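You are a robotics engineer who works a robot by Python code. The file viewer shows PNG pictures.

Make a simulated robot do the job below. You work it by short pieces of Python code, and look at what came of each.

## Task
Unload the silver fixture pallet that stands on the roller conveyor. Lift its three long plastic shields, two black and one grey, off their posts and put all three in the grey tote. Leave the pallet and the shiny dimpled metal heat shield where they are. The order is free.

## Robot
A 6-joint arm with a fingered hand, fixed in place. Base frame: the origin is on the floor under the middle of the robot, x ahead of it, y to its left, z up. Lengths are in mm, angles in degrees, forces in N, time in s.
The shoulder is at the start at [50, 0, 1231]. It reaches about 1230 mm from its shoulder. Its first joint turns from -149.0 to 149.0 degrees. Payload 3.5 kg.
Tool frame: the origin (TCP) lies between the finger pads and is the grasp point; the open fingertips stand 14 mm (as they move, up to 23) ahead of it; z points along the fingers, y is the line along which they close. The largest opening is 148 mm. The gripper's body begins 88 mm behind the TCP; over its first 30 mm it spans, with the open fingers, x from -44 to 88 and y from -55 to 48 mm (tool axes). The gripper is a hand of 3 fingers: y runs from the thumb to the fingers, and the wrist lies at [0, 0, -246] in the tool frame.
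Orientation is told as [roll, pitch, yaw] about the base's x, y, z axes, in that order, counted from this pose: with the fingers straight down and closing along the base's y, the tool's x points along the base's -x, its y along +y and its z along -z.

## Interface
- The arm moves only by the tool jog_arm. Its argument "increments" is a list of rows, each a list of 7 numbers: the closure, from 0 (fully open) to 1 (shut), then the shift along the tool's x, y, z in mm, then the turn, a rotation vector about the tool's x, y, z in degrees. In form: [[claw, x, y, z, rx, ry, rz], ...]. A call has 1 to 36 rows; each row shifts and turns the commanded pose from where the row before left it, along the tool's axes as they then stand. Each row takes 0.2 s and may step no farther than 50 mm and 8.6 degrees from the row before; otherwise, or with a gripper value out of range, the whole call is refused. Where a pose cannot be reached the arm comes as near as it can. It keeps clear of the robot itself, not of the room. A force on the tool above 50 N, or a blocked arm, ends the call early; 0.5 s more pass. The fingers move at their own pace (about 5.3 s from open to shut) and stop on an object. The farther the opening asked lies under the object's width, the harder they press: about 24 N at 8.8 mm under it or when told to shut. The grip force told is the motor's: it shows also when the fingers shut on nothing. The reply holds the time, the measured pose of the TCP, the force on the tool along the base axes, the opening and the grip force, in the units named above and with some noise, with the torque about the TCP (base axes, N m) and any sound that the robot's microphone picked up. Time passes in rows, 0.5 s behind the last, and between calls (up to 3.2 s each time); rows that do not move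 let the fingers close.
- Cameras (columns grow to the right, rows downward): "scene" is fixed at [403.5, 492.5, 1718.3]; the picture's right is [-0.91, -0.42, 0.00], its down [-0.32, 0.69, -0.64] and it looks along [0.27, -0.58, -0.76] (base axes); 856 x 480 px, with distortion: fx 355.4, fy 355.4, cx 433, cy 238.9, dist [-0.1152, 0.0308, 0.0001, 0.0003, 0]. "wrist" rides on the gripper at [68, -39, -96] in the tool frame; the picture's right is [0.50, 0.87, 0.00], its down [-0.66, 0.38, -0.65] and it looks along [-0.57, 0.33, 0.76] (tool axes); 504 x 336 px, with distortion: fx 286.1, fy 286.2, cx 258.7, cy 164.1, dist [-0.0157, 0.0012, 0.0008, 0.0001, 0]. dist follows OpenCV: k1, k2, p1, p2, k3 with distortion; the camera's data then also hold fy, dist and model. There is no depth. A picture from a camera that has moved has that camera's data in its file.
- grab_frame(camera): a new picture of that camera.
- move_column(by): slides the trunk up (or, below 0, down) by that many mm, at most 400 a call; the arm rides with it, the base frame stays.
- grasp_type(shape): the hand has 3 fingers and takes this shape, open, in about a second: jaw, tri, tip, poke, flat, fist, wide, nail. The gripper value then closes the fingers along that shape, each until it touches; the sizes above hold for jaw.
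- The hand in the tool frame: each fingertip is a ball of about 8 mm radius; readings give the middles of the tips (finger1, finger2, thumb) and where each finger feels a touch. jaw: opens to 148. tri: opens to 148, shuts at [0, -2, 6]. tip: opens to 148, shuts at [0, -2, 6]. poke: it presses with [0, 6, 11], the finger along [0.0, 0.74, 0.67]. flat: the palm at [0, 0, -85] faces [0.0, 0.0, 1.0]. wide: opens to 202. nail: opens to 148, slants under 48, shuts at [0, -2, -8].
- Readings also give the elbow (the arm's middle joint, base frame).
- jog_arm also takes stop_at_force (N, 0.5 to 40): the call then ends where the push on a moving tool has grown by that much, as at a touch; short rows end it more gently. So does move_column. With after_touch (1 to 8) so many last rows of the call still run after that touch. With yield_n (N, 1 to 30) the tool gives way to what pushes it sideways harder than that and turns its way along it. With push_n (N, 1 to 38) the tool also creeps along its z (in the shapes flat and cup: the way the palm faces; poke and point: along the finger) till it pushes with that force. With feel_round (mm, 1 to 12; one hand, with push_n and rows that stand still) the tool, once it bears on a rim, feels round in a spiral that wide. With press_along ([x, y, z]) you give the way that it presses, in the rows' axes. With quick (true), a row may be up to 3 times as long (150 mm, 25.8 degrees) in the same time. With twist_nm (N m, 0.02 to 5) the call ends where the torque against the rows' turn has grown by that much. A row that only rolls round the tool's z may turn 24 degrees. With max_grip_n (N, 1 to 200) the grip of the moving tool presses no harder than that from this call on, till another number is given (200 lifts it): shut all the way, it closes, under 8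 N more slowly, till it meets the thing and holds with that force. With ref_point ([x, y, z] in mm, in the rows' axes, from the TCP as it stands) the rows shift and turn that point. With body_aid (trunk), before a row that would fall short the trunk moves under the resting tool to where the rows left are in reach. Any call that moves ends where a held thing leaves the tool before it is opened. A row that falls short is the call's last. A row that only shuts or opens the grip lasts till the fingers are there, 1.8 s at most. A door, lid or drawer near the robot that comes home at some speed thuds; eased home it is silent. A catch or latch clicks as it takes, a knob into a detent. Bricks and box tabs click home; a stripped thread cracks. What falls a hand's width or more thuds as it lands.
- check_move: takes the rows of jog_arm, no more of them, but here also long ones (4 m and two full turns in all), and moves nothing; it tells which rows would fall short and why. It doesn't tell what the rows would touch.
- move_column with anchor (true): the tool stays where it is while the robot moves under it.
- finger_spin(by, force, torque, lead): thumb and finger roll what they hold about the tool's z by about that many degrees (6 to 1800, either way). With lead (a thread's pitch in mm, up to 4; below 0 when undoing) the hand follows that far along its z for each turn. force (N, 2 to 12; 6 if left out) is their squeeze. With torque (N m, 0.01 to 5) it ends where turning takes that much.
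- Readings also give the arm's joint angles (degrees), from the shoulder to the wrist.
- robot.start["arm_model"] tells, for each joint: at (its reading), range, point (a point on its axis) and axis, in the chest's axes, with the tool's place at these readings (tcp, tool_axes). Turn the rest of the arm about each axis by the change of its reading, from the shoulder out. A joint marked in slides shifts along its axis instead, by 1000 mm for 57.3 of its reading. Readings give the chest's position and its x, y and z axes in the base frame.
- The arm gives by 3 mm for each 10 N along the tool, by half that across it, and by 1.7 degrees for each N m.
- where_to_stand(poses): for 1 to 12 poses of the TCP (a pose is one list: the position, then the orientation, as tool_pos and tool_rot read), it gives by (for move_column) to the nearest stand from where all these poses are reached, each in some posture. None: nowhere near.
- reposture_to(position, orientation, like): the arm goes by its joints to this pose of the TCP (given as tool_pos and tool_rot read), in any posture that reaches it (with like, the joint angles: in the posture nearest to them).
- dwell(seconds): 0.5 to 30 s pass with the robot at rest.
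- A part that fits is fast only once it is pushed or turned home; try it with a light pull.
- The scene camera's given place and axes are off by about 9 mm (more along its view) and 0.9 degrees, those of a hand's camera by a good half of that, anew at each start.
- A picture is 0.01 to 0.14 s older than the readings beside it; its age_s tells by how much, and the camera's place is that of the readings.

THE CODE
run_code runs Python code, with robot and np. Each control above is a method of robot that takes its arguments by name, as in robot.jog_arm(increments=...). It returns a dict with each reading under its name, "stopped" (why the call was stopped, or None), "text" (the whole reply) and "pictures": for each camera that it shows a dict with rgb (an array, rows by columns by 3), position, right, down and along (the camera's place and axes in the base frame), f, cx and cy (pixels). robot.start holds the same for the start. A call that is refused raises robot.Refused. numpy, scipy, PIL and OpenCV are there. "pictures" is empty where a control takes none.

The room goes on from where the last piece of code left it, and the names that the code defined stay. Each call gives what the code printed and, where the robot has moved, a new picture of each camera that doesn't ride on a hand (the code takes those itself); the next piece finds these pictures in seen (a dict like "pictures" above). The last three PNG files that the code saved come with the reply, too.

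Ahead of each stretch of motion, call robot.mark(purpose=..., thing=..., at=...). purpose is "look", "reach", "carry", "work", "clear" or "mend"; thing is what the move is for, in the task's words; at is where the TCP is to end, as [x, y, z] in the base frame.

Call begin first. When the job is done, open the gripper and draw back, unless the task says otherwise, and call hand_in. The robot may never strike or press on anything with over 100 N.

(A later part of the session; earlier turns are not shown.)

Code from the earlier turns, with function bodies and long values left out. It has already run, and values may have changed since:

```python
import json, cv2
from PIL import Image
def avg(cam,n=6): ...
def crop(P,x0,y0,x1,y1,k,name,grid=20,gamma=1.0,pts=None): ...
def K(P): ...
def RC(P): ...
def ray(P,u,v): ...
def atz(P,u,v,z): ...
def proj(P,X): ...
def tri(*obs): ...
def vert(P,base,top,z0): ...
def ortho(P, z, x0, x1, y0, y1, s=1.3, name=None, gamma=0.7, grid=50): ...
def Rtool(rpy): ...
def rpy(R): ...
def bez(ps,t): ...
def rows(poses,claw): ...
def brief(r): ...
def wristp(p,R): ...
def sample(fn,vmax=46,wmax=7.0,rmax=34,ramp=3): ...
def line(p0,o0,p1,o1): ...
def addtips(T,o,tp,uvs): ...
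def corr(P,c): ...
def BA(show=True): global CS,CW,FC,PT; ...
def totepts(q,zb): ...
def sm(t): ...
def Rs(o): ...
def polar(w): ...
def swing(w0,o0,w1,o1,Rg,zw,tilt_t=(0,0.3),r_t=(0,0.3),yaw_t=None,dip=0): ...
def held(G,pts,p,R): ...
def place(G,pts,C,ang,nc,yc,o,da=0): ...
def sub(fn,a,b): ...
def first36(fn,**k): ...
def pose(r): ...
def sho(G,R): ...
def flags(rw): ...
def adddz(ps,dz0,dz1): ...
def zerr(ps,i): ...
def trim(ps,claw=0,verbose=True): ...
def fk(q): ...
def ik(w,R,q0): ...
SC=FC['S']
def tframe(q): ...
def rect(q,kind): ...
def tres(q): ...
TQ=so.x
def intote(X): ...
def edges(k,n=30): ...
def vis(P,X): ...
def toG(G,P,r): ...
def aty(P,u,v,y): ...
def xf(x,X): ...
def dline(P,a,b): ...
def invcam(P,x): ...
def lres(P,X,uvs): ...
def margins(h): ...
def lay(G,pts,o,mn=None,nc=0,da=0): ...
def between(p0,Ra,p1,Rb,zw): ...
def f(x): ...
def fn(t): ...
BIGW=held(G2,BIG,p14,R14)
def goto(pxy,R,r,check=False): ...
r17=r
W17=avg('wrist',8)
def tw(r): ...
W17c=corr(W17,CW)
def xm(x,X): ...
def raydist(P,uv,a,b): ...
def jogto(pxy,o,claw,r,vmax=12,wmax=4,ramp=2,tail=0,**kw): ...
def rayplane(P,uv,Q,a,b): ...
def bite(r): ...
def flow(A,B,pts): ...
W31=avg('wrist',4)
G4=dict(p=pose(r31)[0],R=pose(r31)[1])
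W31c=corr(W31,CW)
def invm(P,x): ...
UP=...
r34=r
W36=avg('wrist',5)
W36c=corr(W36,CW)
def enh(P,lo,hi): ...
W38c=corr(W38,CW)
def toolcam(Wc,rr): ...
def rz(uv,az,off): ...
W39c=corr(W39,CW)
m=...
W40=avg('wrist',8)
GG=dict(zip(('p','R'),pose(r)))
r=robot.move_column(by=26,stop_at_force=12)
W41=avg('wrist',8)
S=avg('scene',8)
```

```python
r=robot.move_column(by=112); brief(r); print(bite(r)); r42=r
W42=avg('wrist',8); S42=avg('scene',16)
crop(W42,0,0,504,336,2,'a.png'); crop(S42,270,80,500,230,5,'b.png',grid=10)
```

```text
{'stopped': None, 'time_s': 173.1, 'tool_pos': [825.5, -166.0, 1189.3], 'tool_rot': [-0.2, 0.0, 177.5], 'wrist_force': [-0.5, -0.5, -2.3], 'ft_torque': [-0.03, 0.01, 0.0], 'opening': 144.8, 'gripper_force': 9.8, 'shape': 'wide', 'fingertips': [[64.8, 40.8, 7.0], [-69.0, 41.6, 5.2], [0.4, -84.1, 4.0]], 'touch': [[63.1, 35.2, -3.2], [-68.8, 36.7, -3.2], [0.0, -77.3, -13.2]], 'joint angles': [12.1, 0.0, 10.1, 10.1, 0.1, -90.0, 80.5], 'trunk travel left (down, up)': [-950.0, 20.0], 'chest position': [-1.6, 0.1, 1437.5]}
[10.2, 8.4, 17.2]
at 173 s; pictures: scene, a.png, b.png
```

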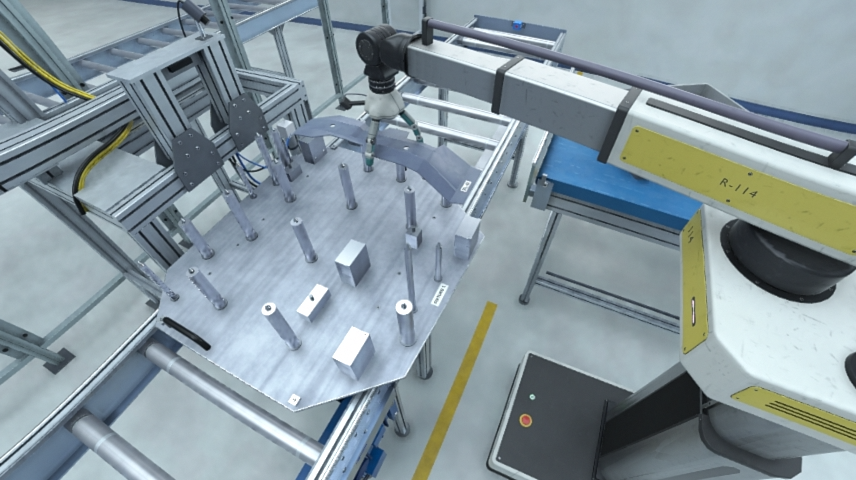

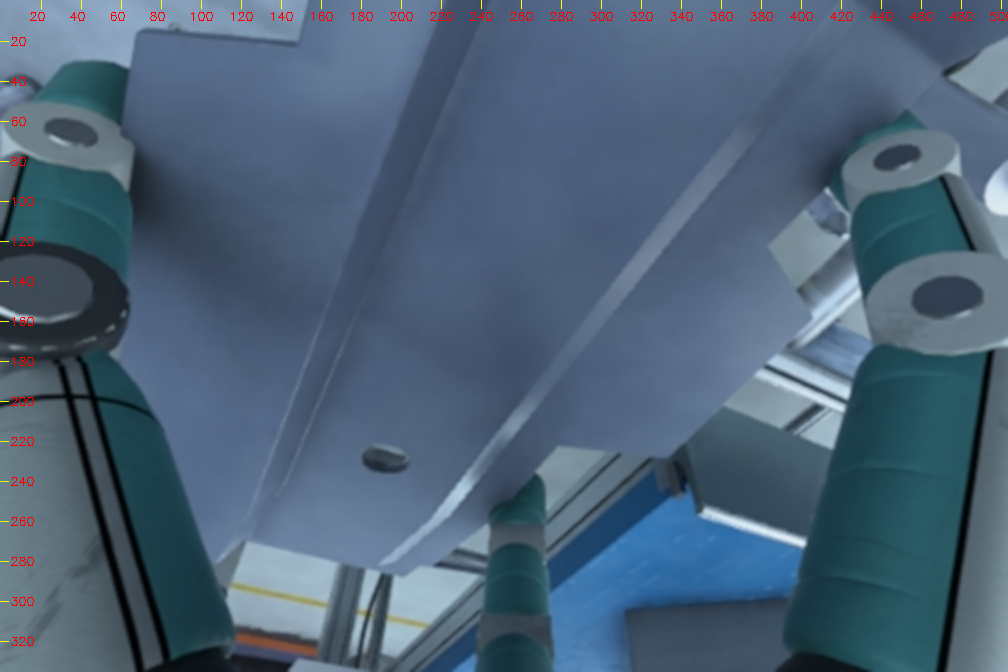

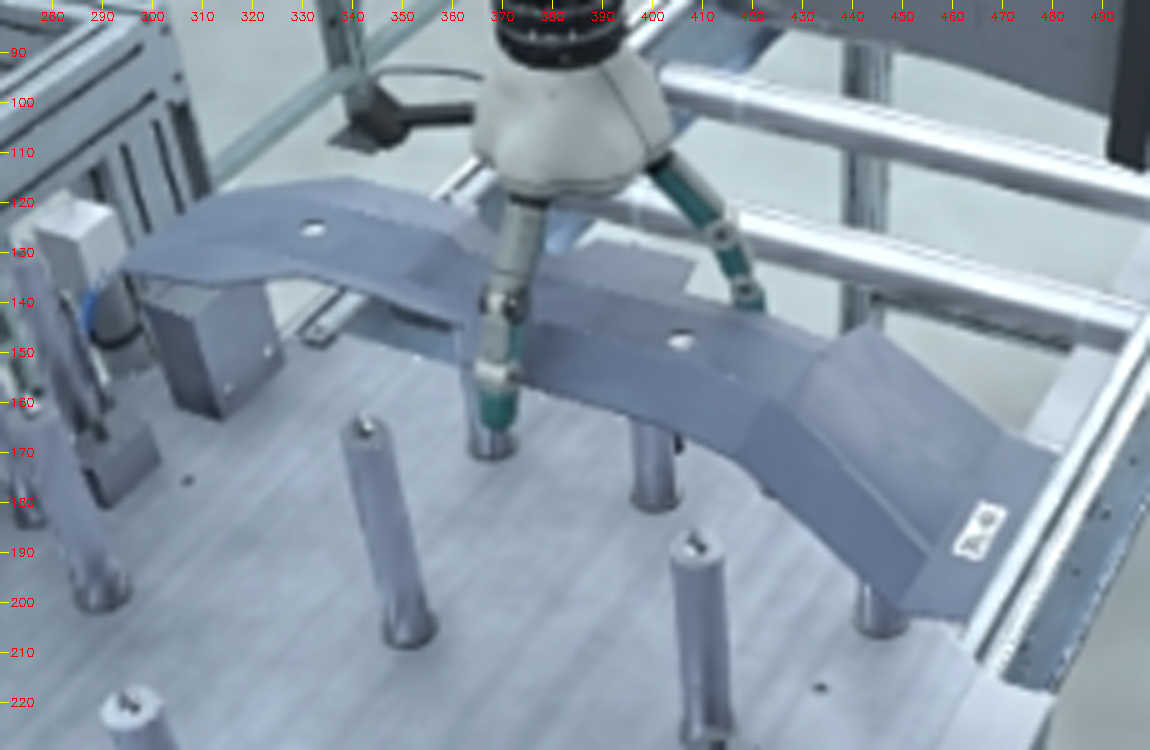

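```python
GREY=np.array([[584,-80,1002],[584,-217,1001],[616,-78,1002],[616,-222,1001],[700,-79,1062],[693,-222,1046],[704,-193,1054],[745,-85,1066],[852,-89,1064],[788,-196,1056],[794,-228,1053],[853,-226,1053],[863,-203,1054],[905,-203,1058],[870,-112,1064],[966,-117,1063],[1008,-97,1069],[1013,-218,1059],[1070,-92,1062],[1071,-182,1057],[1118,-110,1024],[1118,-125,1024]],float)
crop(W17,300,20,504,230,5,'a.png',grid=10,pts=proj(W17c,GREY))
crop(S42,280,105,360,150,14,'b.png',grid=10,pts=proj(SC,held(GG,GREY,*pose(r))))
crop(W36,0,0,504,336,2,'c.png',gamma=0.7)
print(pose(r17),W17c['position'])
```

```text
(array([ 950.7, -349.6, 1194.9]), array([[-1.,  0., -0.],
       [ 0.,  1.,  0.],
       [ 0.,  0., -1.]])) [ 879.3 -391.4 1295.8]
at 173 s; pictures: a.png, b.png, c.png
```

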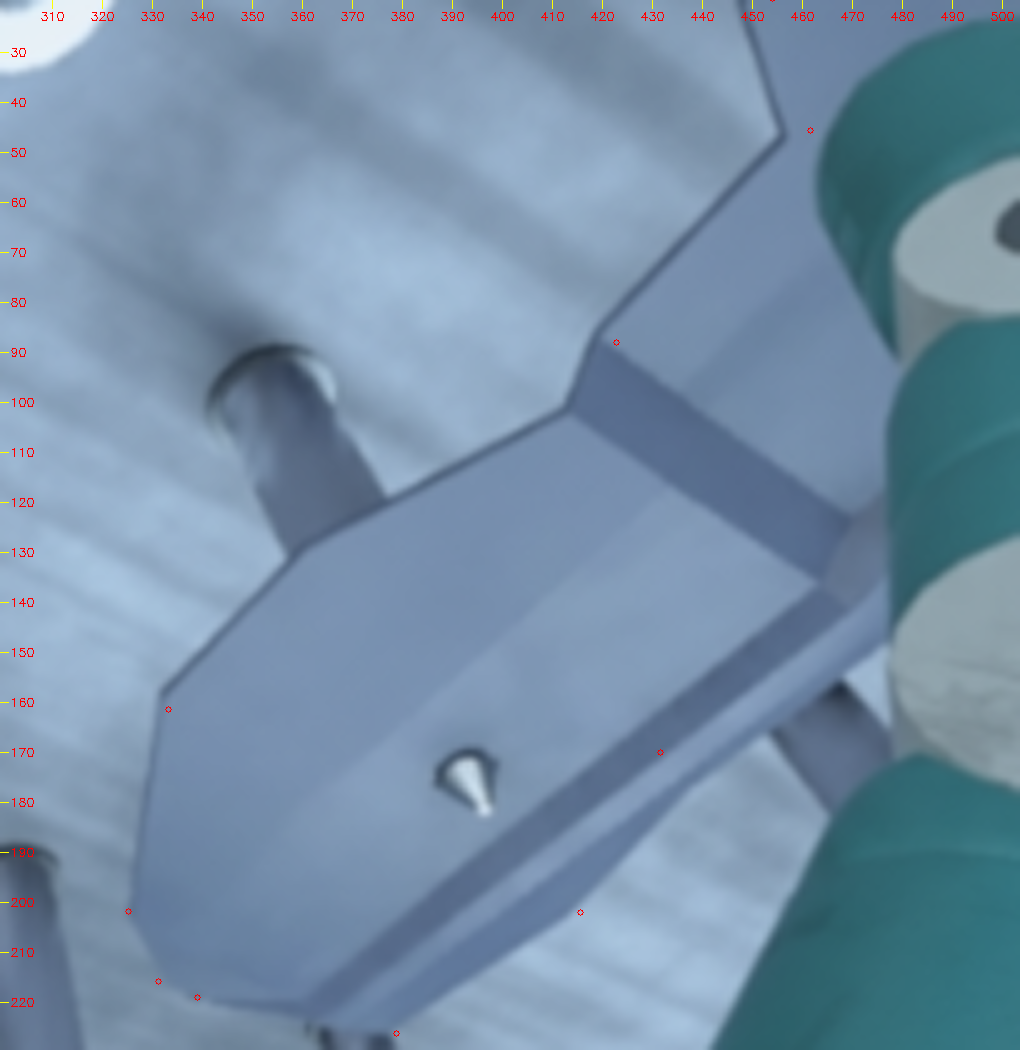

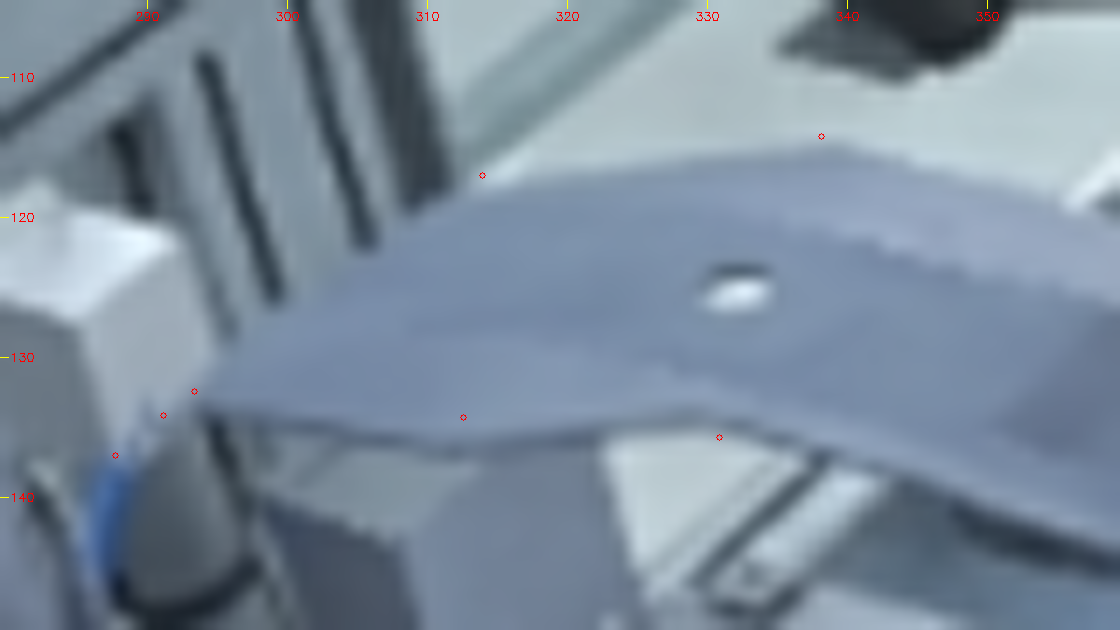

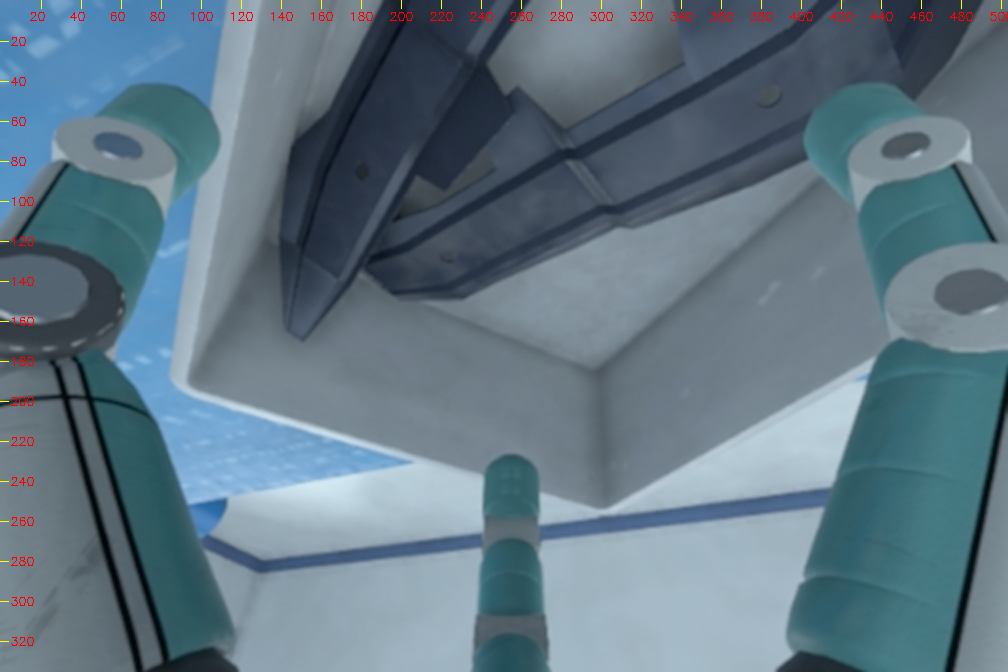

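```python
ims=[]
names=['W18','W21','W22','W23','W24','W30','W31','W32','W6']
tp=np.array([[1070,-92,1062],[1071,-182,1057],[1118,-110,1024],[1118,-140,1024]],float)
for k in names:
    P=globals()[k]; im=P['rgb'].copy(); cv2.putText(im,k,(200,30),0,1,(255,0,0),2)
    uv=proj(corr(P,CW),tp); print(k,uv.round(0).tolist())
    for u,v in uv:
        if abs(u)<2000 and abs(v)<2000: cv2.circle(im,(int(u),int(v)),3,(255,0,0),1)
    ims.append(im)
Image.fromarray(np.vstack([np.hstack(ims[i:i+3]) for i in range(0,9,3)])).save('a.png')
```

```text
W18 [[-14.0, -140.0], [-215.0, -264.0], [3.0, -78.0], [-44.0, -104.0]]
W21 [[-262.0, -132.0], [-1132.0, -584.0], [-145.0, -40.0], [-228.0, -78.0]]
W22 [[21602.0, -9145.0], [1368.0, -4.0], [-3310.0, 1241.0], [-142765.0, 32504.0]]
W23 [[6278.0, -4259.0], [1137.0, -90.0], [-3368.0, 1943.0], [-273105.0, 103560.0]]
W24 [[-986.0, 827.0], [-1499477617879906.0, 140916567985676.0], [-259.0, 358.0], [-442.0, 340.0]]
W30 [[-256.0, 282.0], [-9740.0, -885.0], [-120.0, 216.0], [-239.0, 183.0]]
W31 [[115.0, 14.0], [-46.0, -82.0], [95.0, 42.0], [56.0, 21.0]]
W32 [[613.0, 167.0], [505.0, 168.0], [535.0, 175.0], [507.0, 176.0]]
W6 [[591.0, 8.0], [491.0, 62.0], [535.0, 50.0], [508.0, 65.0]]
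at 173 s; pictures: a.png
```

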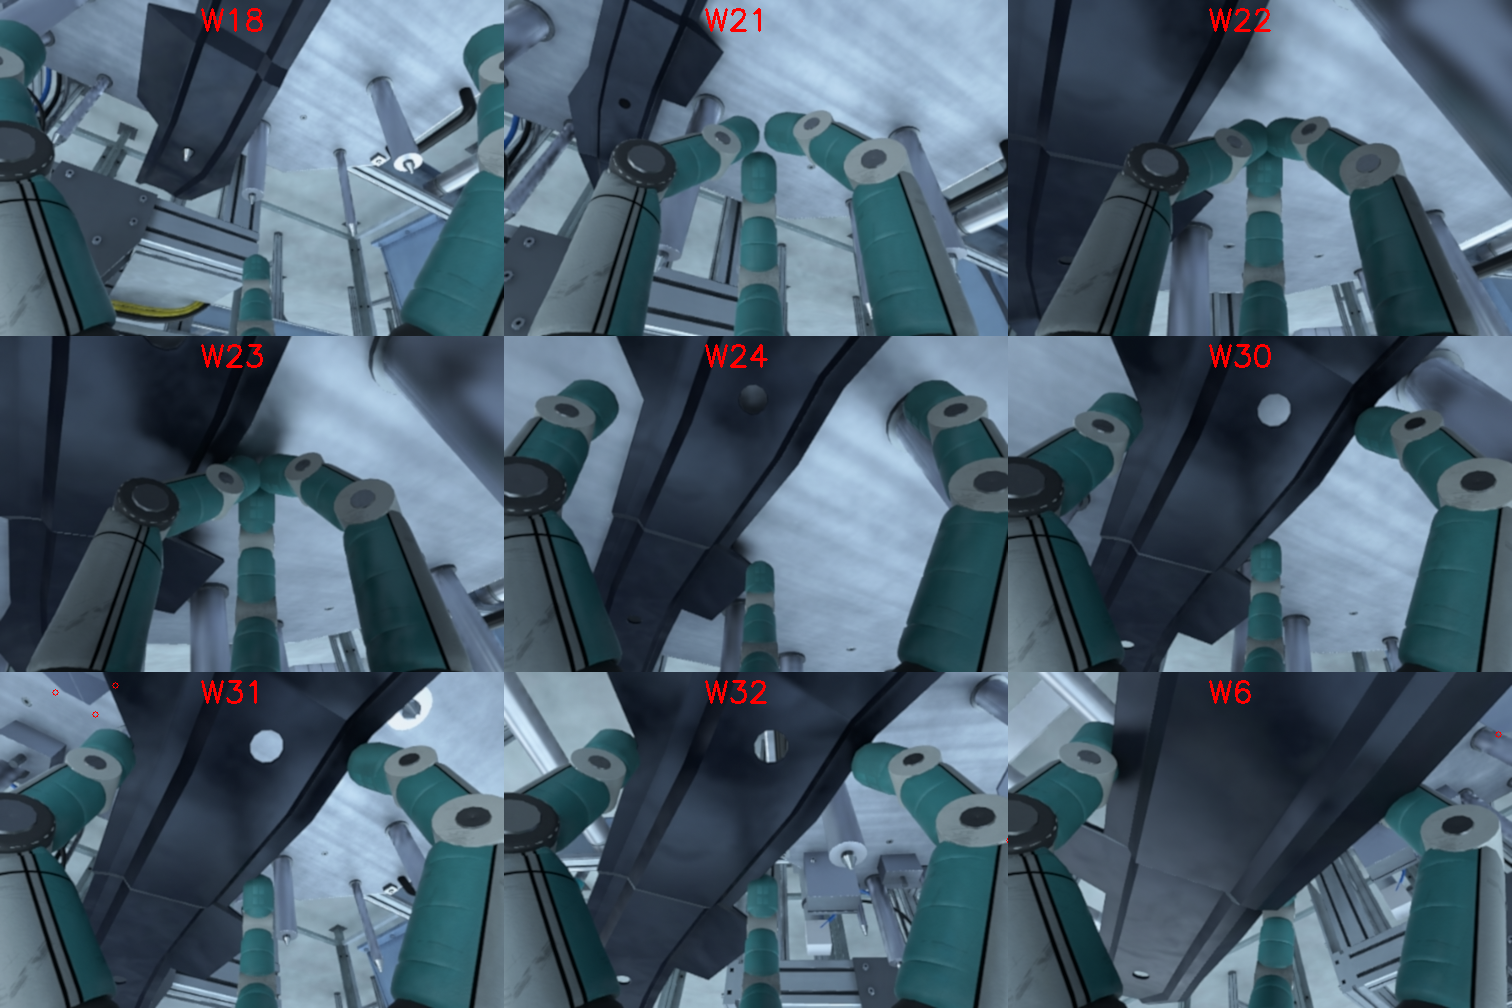

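```python
crop(W31,20,0,150,70,9,'a.png',grid=10,pts=proj(W31c,tp))
for uv in [(89,32),(60,0)]:
    o,d=ray(W31c,*uv)
    for z in (1050,1040,1030,1020,1010,1000,990):
        X=atz(W31c,*uv,z); print(uv,X,proj(W17c,X).round(1),proj(SC,held(GG,np.atleast_2d(X),*pose(r))).round(1),proj(SC,X).round(1))
```

```text
(89, 32) [1097.6 -107.8 1050. ] [[353.7 226.2]] [[290.4 131. ]] [[303.8 170.5]]
(89, 32) [1103.4 -111.  1040. ] [[347.5 222.1]] [[290.5 133.1]] [[303.8 171.9]]
(89, 32) [1109.1 -114.2 1030. ] [[341.6 218. ]] [[290.6 135.1]] [[303.8 173.4]]
(89, 32) [1114.9 -117.4 1020. ] [[335.9 214.2]] [[290.7 137. ]] [[303.8 174.8]]
(89, 32) [1120.7 -120.6 1010. ] [[330.5 210.5]] [[290.8 139. ]] [[303.8 176.2]]
(89, 32) [1126.5 -123.8 1000. ] [[325.4 207. ]] [[291.  140.8]] [[303.8 177.5]]
(89, 32) [1132.3 -127.1  990. ] [[320.4 203.7]] [[291.1 142.7]] [[303.9 178.8]]
(60, 0) [1086.7 -128.4 1050. ] [[347.8 217.5]] [[298.2 127.9]] [[310.8 167.4]]
(60, 0) [1092.  -132.6 1040. ] [[341.3 212.9]] [[298.6 129.8]] [[311.1 168.7]]
(60, 0) [1097.2 -136.8 1030. ] [[335.  208.6]] [[299.  131.7]] [[311.4 170. ]]
(60, 0) [1102.5 -141.  1020. ] [[329.  204.4]] [[299.4 133.6]] [[311.6 171.3]]
(60, 0) [1107.7 -145.2 1010. ] [[323.3 200.4]] [[299.8 135.3]] [[311.9 172.6]]
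(60, 0) [1113.  -149.4 1000. ] [[317.8 196.6]] [[300.2 137.1]] [[312.1 173.8]]
(60, 0) [1118.3 -153.6  990. ] [[312.5 192.9]] [[300.5 138.8]] [[312.4 175. ]]
at 173 s; pictures: a.png
```

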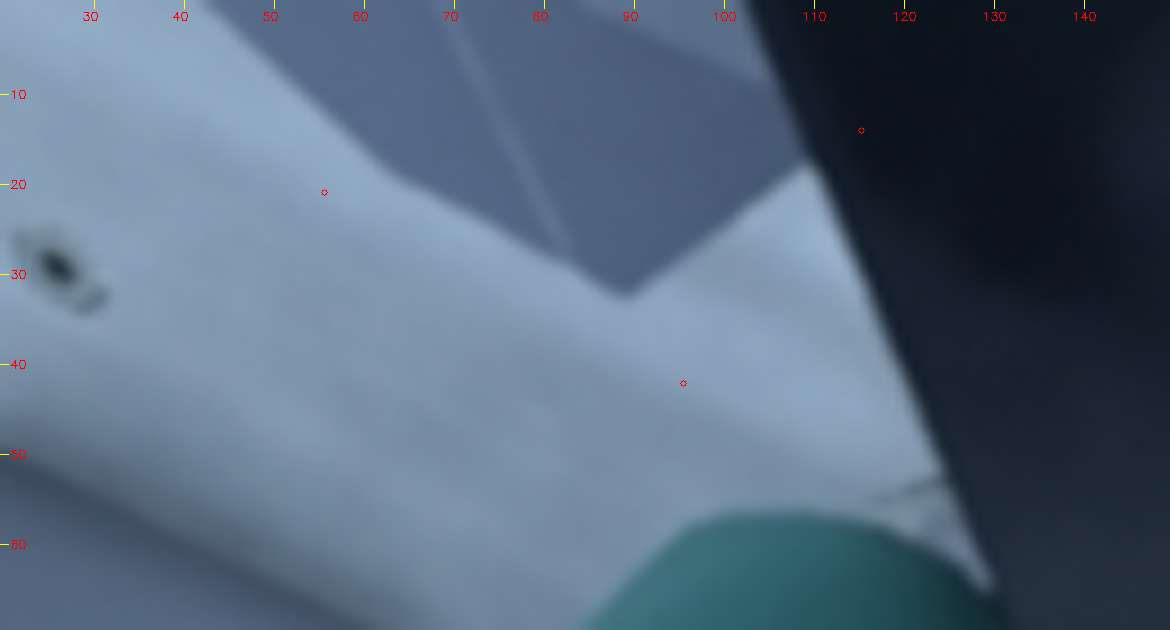

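```python
GREY=np.array([[584,-80,1002],[616,-78,1002],[700,-79,1062],[745,-85,1066],[852,-89,1064],[868,-112,1064],[966,-117,1066],[1008,-97,1066],[1070,-92,1061],[1116,-116,1020],[1113,-141,1020],[1071,-183,1056],[1013,-219,1058],[975,-221,1060],[905,-204,1056],[863,-203,1054],[853,-226,1053],[794,-228,1053],[788,-196,1056],[704,-193,1054],[693,-222,1046],[616,-222,1001],[584,-217,1001]],float)
print(np.round(intote(BIGW)).tolist())
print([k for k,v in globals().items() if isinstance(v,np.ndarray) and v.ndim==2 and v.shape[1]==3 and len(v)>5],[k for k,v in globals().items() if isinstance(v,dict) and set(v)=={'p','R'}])
for th in (12,16,20,24,28):
  for ro,pi in ((0,6),(8,6),(12,6),(8,10)):
    for mn in (16,):
        p,R,mg,(wr,az)=lay(GG,GREY,[ro,pi,th],mn=mn)
        print(th,ro,pi,p.round(0),intote(p).round(0),rpy(R).round(1),mg.round(0),round(wr),round(az,1))
```

```text
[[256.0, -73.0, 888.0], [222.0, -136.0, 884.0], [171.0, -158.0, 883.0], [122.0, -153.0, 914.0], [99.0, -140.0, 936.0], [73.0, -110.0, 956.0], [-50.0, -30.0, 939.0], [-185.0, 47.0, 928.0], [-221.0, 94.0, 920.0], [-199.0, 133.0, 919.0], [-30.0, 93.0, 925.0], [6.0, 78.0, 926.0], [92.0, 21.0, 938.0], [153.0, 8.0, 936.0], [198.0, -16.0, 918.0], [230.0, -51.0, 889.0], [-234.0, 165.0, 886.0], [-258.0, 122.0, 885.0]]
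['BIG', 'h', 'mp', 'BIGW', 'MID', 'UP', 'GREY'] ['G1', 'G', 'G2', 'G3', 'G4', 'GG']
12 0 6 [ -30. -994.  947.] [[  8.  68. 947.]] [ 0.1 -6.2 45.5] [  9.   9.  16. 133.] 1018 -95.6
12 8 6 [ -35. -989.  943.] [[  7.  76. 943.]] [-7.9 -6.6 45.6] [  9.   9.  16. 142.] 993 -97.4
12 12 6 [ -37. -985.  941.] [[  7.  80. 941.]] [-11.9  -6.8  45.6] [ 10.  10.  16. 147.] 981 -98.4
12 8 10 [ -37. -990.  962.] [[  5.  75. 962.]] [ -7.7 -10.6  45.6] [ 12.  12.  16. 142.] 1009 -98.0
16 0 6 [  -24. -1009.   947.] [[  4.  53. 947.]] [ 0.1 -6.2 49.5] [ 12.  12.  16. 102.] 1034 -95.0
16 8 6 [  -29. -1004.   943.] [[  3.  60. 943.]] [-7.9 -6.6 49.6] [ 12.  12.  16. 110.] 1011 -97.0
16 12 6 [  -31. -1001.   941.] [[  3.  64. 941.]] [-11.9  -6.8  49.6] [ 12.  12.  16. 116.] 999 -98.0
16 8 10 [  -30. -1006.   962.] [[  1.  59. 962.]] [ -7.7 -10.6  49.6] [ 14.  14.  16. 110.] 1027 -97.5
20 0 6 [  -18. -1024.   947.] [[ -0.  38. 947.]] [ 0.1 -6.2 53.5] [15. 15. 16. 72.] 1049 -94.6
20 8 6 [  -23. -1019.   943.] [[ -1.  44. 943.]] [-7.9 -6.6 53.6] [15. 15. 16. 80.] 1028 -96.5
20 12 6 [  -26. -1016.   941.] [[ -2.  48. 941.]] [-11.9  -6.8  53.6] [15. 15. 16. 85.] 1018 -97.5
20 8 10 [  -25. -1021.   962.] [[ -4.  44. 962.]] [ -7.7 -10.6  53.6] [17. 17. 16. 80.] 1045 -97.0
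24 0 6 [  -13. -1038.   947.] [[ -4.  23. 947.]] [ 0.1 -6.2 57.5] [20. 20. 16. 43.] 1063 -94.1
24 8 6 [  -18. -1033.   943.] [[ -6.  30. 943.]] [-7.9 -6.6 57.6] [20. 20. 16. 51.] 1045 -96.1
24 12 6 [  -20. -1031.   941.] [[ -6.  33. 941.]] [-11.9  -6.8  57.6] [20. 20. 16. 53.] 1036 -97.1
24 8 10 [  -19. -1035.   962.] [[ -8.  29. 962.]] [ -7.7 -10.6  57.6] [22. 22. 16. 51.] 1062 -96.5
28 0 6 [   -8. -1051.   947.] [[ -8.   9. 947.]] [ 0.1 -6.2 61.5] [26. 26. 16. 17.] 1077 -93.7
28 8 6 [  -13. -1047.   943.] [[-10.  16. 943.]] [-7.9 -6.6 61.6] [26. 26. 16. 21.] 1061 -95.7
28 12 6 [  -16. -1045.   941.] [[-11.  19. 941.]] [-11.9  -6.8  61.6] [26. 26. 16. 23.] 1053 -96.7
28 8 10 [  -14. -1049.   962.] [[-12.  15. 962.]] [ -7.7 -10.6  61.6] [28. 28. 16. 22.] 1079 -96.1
at 173 s; pictures: none, as the robot has not moved
```

```python
for nm in('G2','G3','G4'): print(nm,globals()[nm]['p'])
NW=held(G4,UP,*pose(r34)); print(np.round(intote(NW)).tolist())
pL,RL,mg,(wr,az)=lay(GG,GREY,[12,4.5,16],mn=15); print(pL,rpy(RL),mg,wr,az)
def draw(sets,name):
    im=np.full((900,1300,3),255,np.uint8); f=lambda t:(int(650+2*t[0]),int(450-2*t[1]))
    cv2.rectangle(im,f((-273.5,-186)),f((273.5,186)),(0,0,0),1)
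    for X,c,line in sets:
        t=intote(X)
        if line: cv2.polylines(im,[np.array([f(q) for q in t])],True,c,1)
        for q in t: cv2.circle(im,f(q),3,c,-1); cv2.putText(im,'%d'%q[2],f(q),0,0.45,c,1)
    Image.fromarray(im).save(name)
p=pL.copy(); p[2]=960
draw([(BIGW[:16],(0,0,200),1),(NW,(0,140,0),0),(held(GG,GREY,p,RL),(220,0,0),1),(p+np.array(r['fingertips'])@RL.T,(200,0,200),0)],'a.png')
print(goto(pL,RL,r,check=True),r['joint angles'])
```

```text
G2 [ 936.2  348.5 1057.4]
G3 [1068.    99.2 1067.5]
G4 [1049.3    1.8 1161.5]
[[-256.0, 80.0, 1033.0], [-256.0, 101.0, 1032.0], [256.0, 132.0, 931.0], [253.0, 48.0, 927.0], [227.0, 131.0, 940.0], [156.0, 172.0, 916.0], [121.0, 173.0, 918.0], [72.0, 145.0, 918.0], [-12.0, 148.0, 929.0], [-150.0, 165.0, 963.0], [-215.0, 140.0, 987.0], [-222.0, 80.0, 984.0], [-95.0, 51.0, 951.0], [-17.0, 39.0, 936.0], [-1.0, 68.0, 929.0], [153.0, 60.0, 898.0], [157.0, 125.0, 897.0], [-21.0, 133.0, 923.0], [-24.0, 80.0, 925.0]]
[ -31.4 -999.4  933.3] [-12.   -5.3  49.7] [ 11.3  11.3  15.  116.9] 992.5638625634984 -97.79299487258346
(array([ -31.4, -999.4, 1195.9]), [97.79299487258346, 0.0, 15.83506966244423, 15.83506966244423, 12.921725100151141, -87.98163898876034, 122.88108908148837]) [12.1, 0.0, 10.1, 10.1, 0.1, -90.0, 80.5]
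at 173 s; pictures: a.png
```

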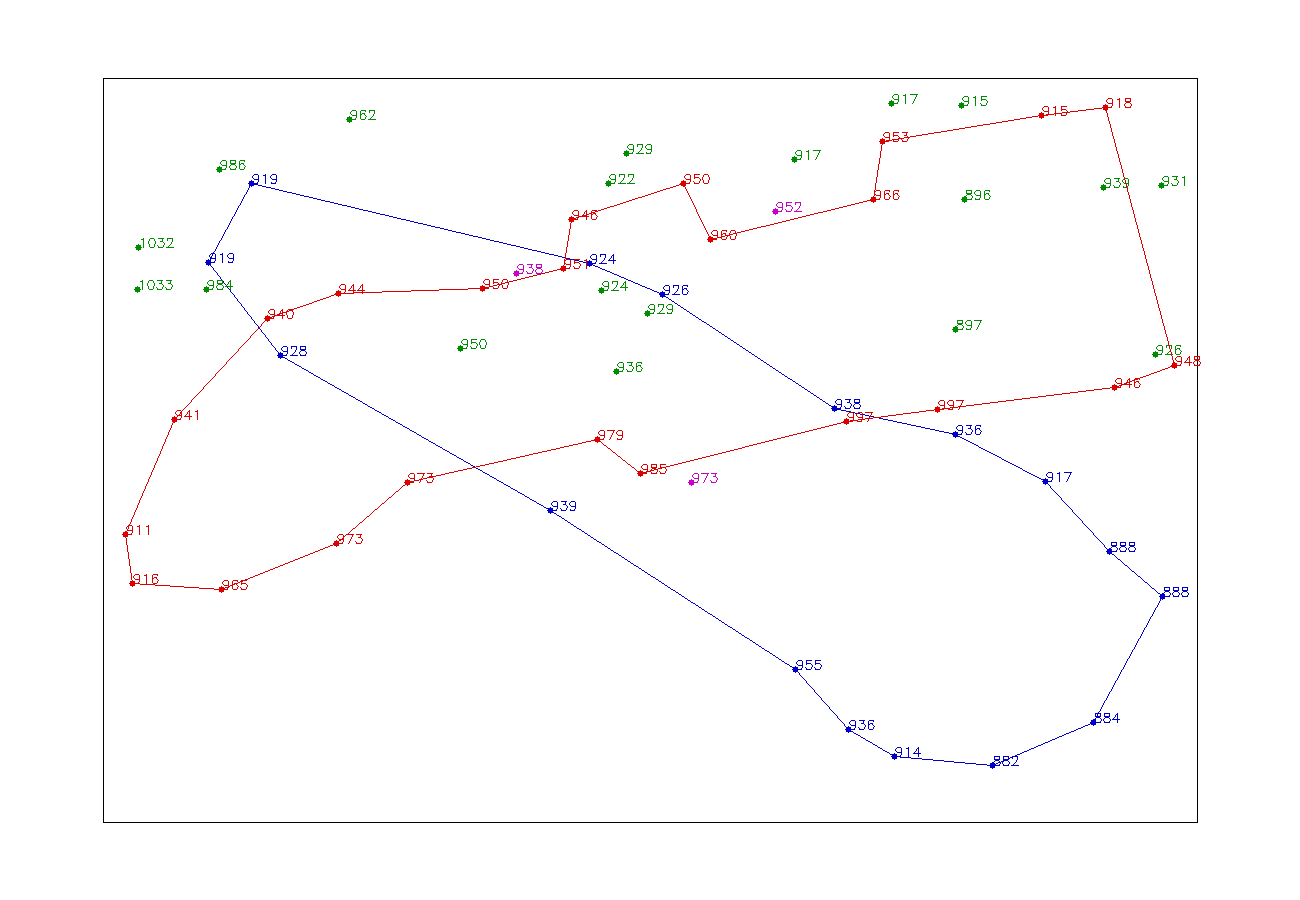

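```python
pL,RL,mg,(wr,az)=lay(GG,GREY,[11.5,4.5,15.8],mn=15,da=-1); print(pL,rpy(RL),mg,wr,az)
P,q=goto(pL,RL,r,check=True); q0=np.array(r['joint angles']); q=np.array(q)
off=np.array(r['tool_pos'])-fk(q0)[0]
for s in np.linspace(0,1,11):
    pp,RR=fk(q0+(q-q0)*s); h=held(GG,GREY,pp+off,RR); print(round(s,1),(pp+off).round(),round(h[:,2].min()),round(np.hypot(h[:,0]-50,h[:,1]).min()))
robot.mark(purpose='carry',thing='grey shield',at=[round(pL[0]),round(pL[1]),970])
try:
    r=goto(pL,RL,r); brief(r)
except robot.Refused as e:
    print('refused',e)
    pp,RR=fk(q0+(q-q0)*0.5); r=goto(pp+off,RR,r); brief(r); print(bite(r))
    if not r['stopped'] and min(b or 0 for b in bite(r))>4:
        r=goto(pL,RL,r); brief(r)
print(bite(r)); r43=r
W43=avg('wrist',8); W43c=corr(W43,CW); S43=avg('scene',12)
h=held(GG,GREY,*pose(r)); print(margins(h))
crop(W43,0,0,504,336,2,'a.png',pts=[u for u in proj(W43c,h) if abs(u).max()<2000]); crop(S43,570,0,800,190,5,'b.png',grid=10,pts=proj(SC,h))
```

```text
[ -32.2 -999.6  933.6] [-11.5  -5.3  49.4] [ 12.1  10.1  15.  117.7] 993.7629354718589 -97.72969967974235
0.0 [ 826. -166. 1189.] 1138 541
0.1 [ 814. -282. 1189.] 1136 567
0.2 [ 784. -398. 1190.] 1134 595
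0.3 [ 736. -511. 1190.] 1133 616
0.4 [ 671. -619. 1190.] 1133 633
0.5 [ 588. -719. 1191.] 1134 653
0.6 [ 489. -807. 1191.] 1136 675
0.7 [ 376. -882. 1192.] 1138 699
0.8 [ 249. -940. 1193.] 1142 724
0.9 [ 113. -980. 1194.] 1146 752
1.0 [  -32. -1000.  1195.] 1147 782
{'stopped': None, 'time_s': 178.6, 'tool_pos': [-31.6, -999.4, 1196.1], 'tool_rot': [-11.4, -4.9, 49.4], 'wrist_force': [-0.5, 0.1, -3.1], 'ft_torque': [-0.03, 0.06, -0.01], 'opening': 144.8, 'gripper_force': 10.2, 'shape': 'wide', 'fingertips': [[64.8, 40.8, 7.0], [-69.0, 41.6, 5.2], [0.4, -84.1, 4.0]], 'touch': [[64.3, 34.5, -2.6], [-68.8, 36.1, -3.2], [0.2, -76.9, -13.2]], 'joint angles': [97.7, 0.0, 15.8, 15.8, 12.3, -87.9, 123.2], 'trunk travel left (down, up)': [-950.0, 20.0], 'chest position': [-2.1, -0.2, 1437.7]}
[9.6, 8.4, 17.2]
[ 11.7  10.3  15.4 117.7]
at 179 s; pictures: scene, a.png, b.png
```

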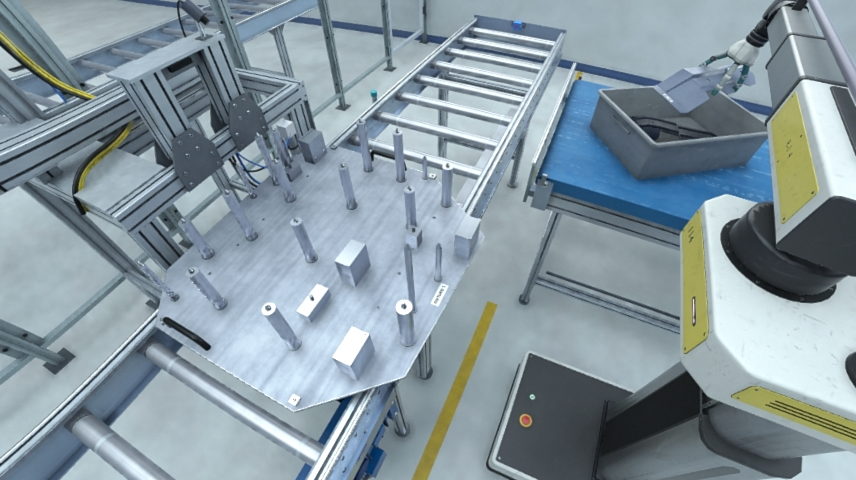

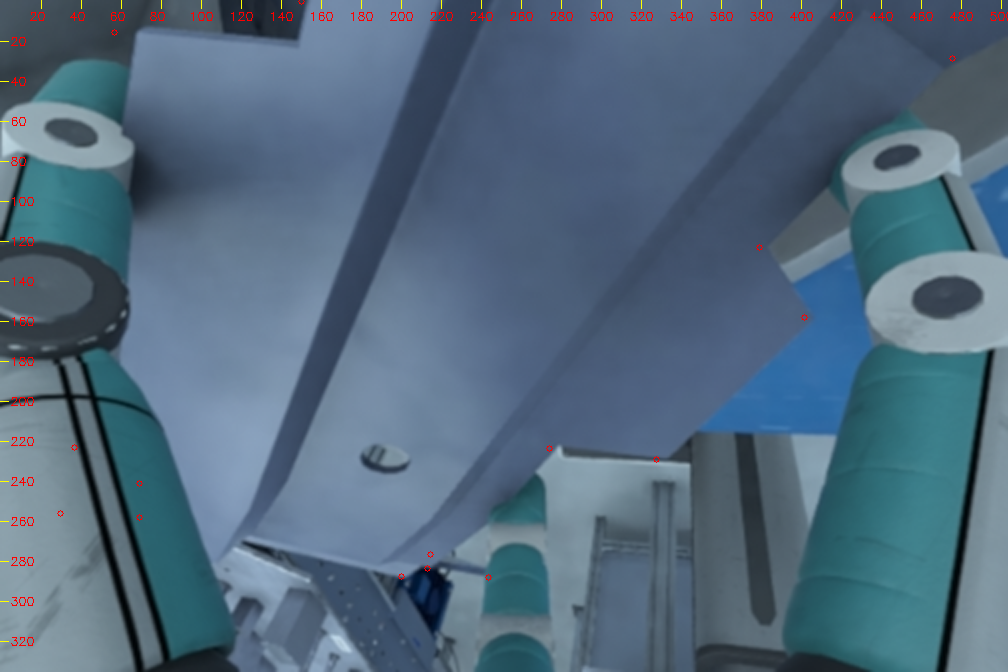

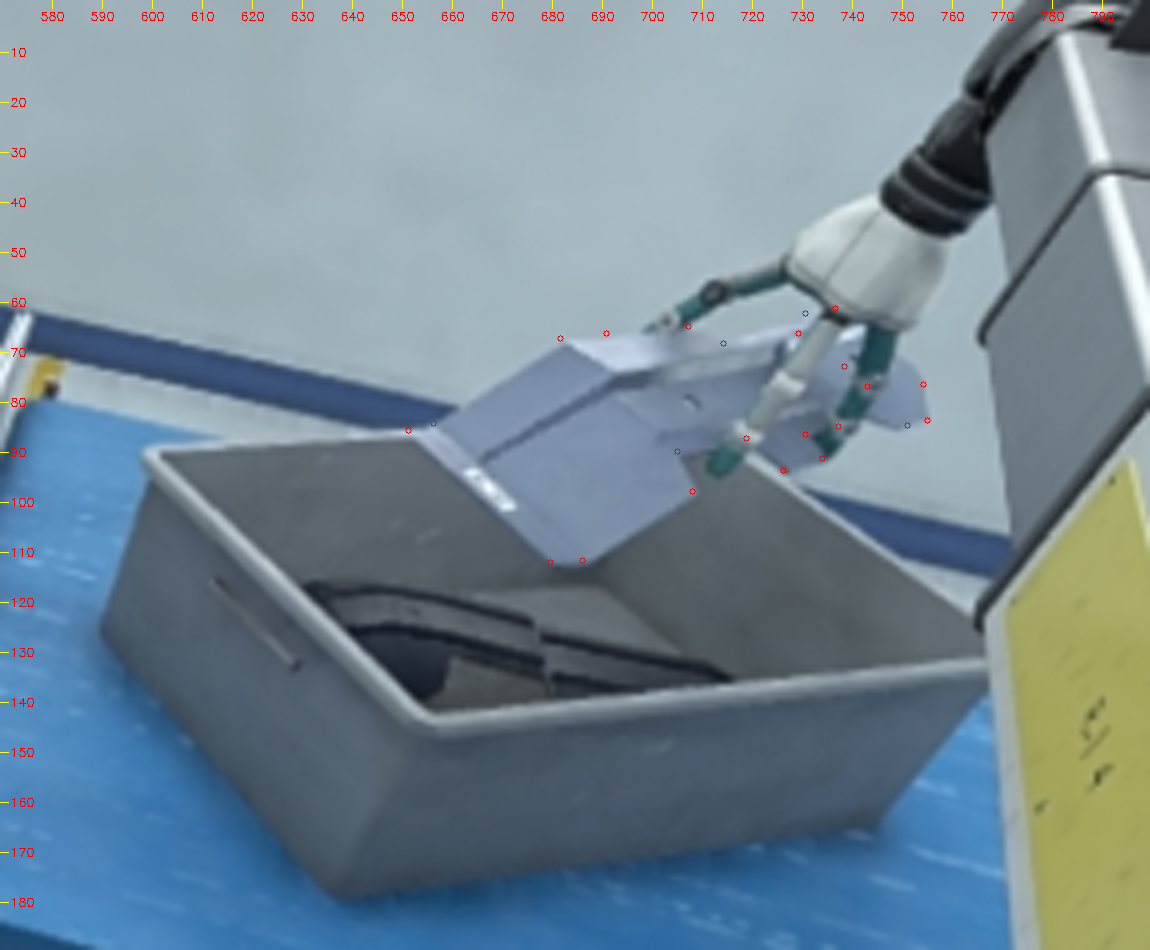

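```python
print(TQ)
print('floor corner',intote(tri((SC,688,117),(W36c,299.5,185))[0]),tri((SC,688,117),(W36c,299.5,185))[1],intote(atz(W36c,299.5,185,885)))
print('floor edge',[intote(atz(W36c,*uv,885)).round(0).tolist() for uv in[(215,153),(255,168),(350,143),(385,114)]])
print('rim inner',[intote(atz(W36c,*uv,1048)).round(0).tolist() for uv in[(96,190),(200,222),(302,251),(400,214)]])
c,A,N=tframe(TQ)
cs=np.array([c+A*sa*273.5+N*sn*186+[0,0,z] for sa in(-1,1) for sn in(-1,1) for z in(885,965,1048)])
crop(S43,570,50,800,190,5,'b.png',grid=10,pts=proj(SC,cs))
crop(W36,80,100,440,280,3,'a.png',grid=20,pts=[u for u in proj(W36c,cs[:6])])
```

```text
[    4.3 -1053.7    36.6   569.2   396.6  1048.4    10.9   552.    375.6
   881. ]
floor corner [[-293.1 -198.   867.4]] [1.4, 1.4] [[-273.1 -184.7  885. ]]
floor edge [[[-276.0, 21.0, 885.0]], [[-274.0, -71.0, 885.0]], [[-113.0, -188.0, 885.0]], [[-30.0, -190.0, 885.0]]]
rim inner [[[-264.0, 185.0, 1048.0]], [[-267.0, 25.0, 1048.0]], [[-263.0, -175.0, 1048.0]], [[-76.0, -217.0, 1048.0]]]
at 179 s; pictures: b.png, a.png
```

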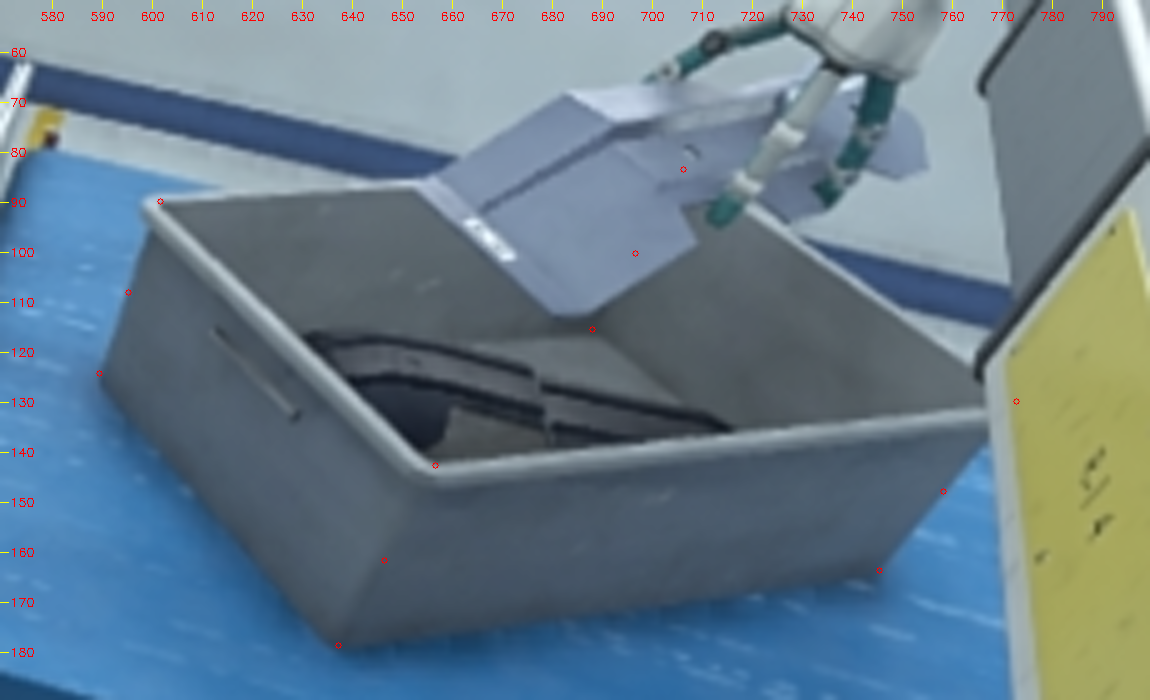

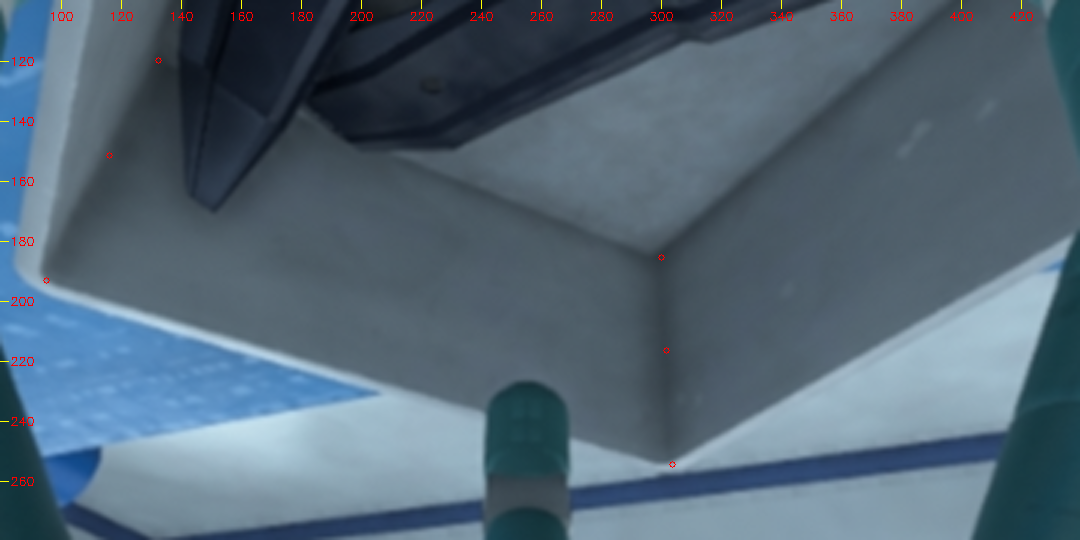

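```python
r=robot.move_column(by=-82); print(r['stopped'],r['tool_pos'],bite(r))
r=robot.move_column(by=-78,stop_at_force=2.5); brief(r); print(bite(r)); r44=r
W44=avg('wrist',8); W44c=corr(W44,CW); S44=avg('scene',12)
h=held(GG,GREY,*pose(r)); print(margins(h))
crop(W44,0,0,504,336,2,'a.png',pts=[u for u in proj(W44c,h) if abs(u).max()<2000]); crop(S44,570,0,800,190,5,'b.png',grid=10,pts=proj(SC,h))
```

```text
None [-32.5, -998.2, 1114.1] [9.3, 9.2, 17.3]
{'stopped': None, 'time_s': 185.4, 'tool_pos': [-32.4, -998.0, 1035.6], 'tool_rot': [-11.4, -4.9, 49.4], 'wrist_force': [-0.3, 0.2, -3.0], 'ft_torque': [0.04, 0.04, -0.02], 'opening': 144.8, 'gripper_force': 10.0, 'shape': 'wide', 'fingertips': [[64.8, 40.8, 7.0], [-69.0, 41.6, 5.2], [0.4, -84.1, 4.0]], 'touch': [[63.6, 34.9, -2.8], [-68.6, 36.2, -4.0], [-0.1, -77.0, -12.3]], 'joint angles': [97.7, 0.0, 15.8, 15.8, 12.2, -87.9, 123.1], 'trunk travel left (down, up)': [-790.0, 180.0], 'chest position': [0.2, 0.2, 1276.3]}
[9.8, 9.2, 16.3]
[ 11.5  10.5  13.8 119.3]
at 185 s; pictures: scene, a.png, b.png
```

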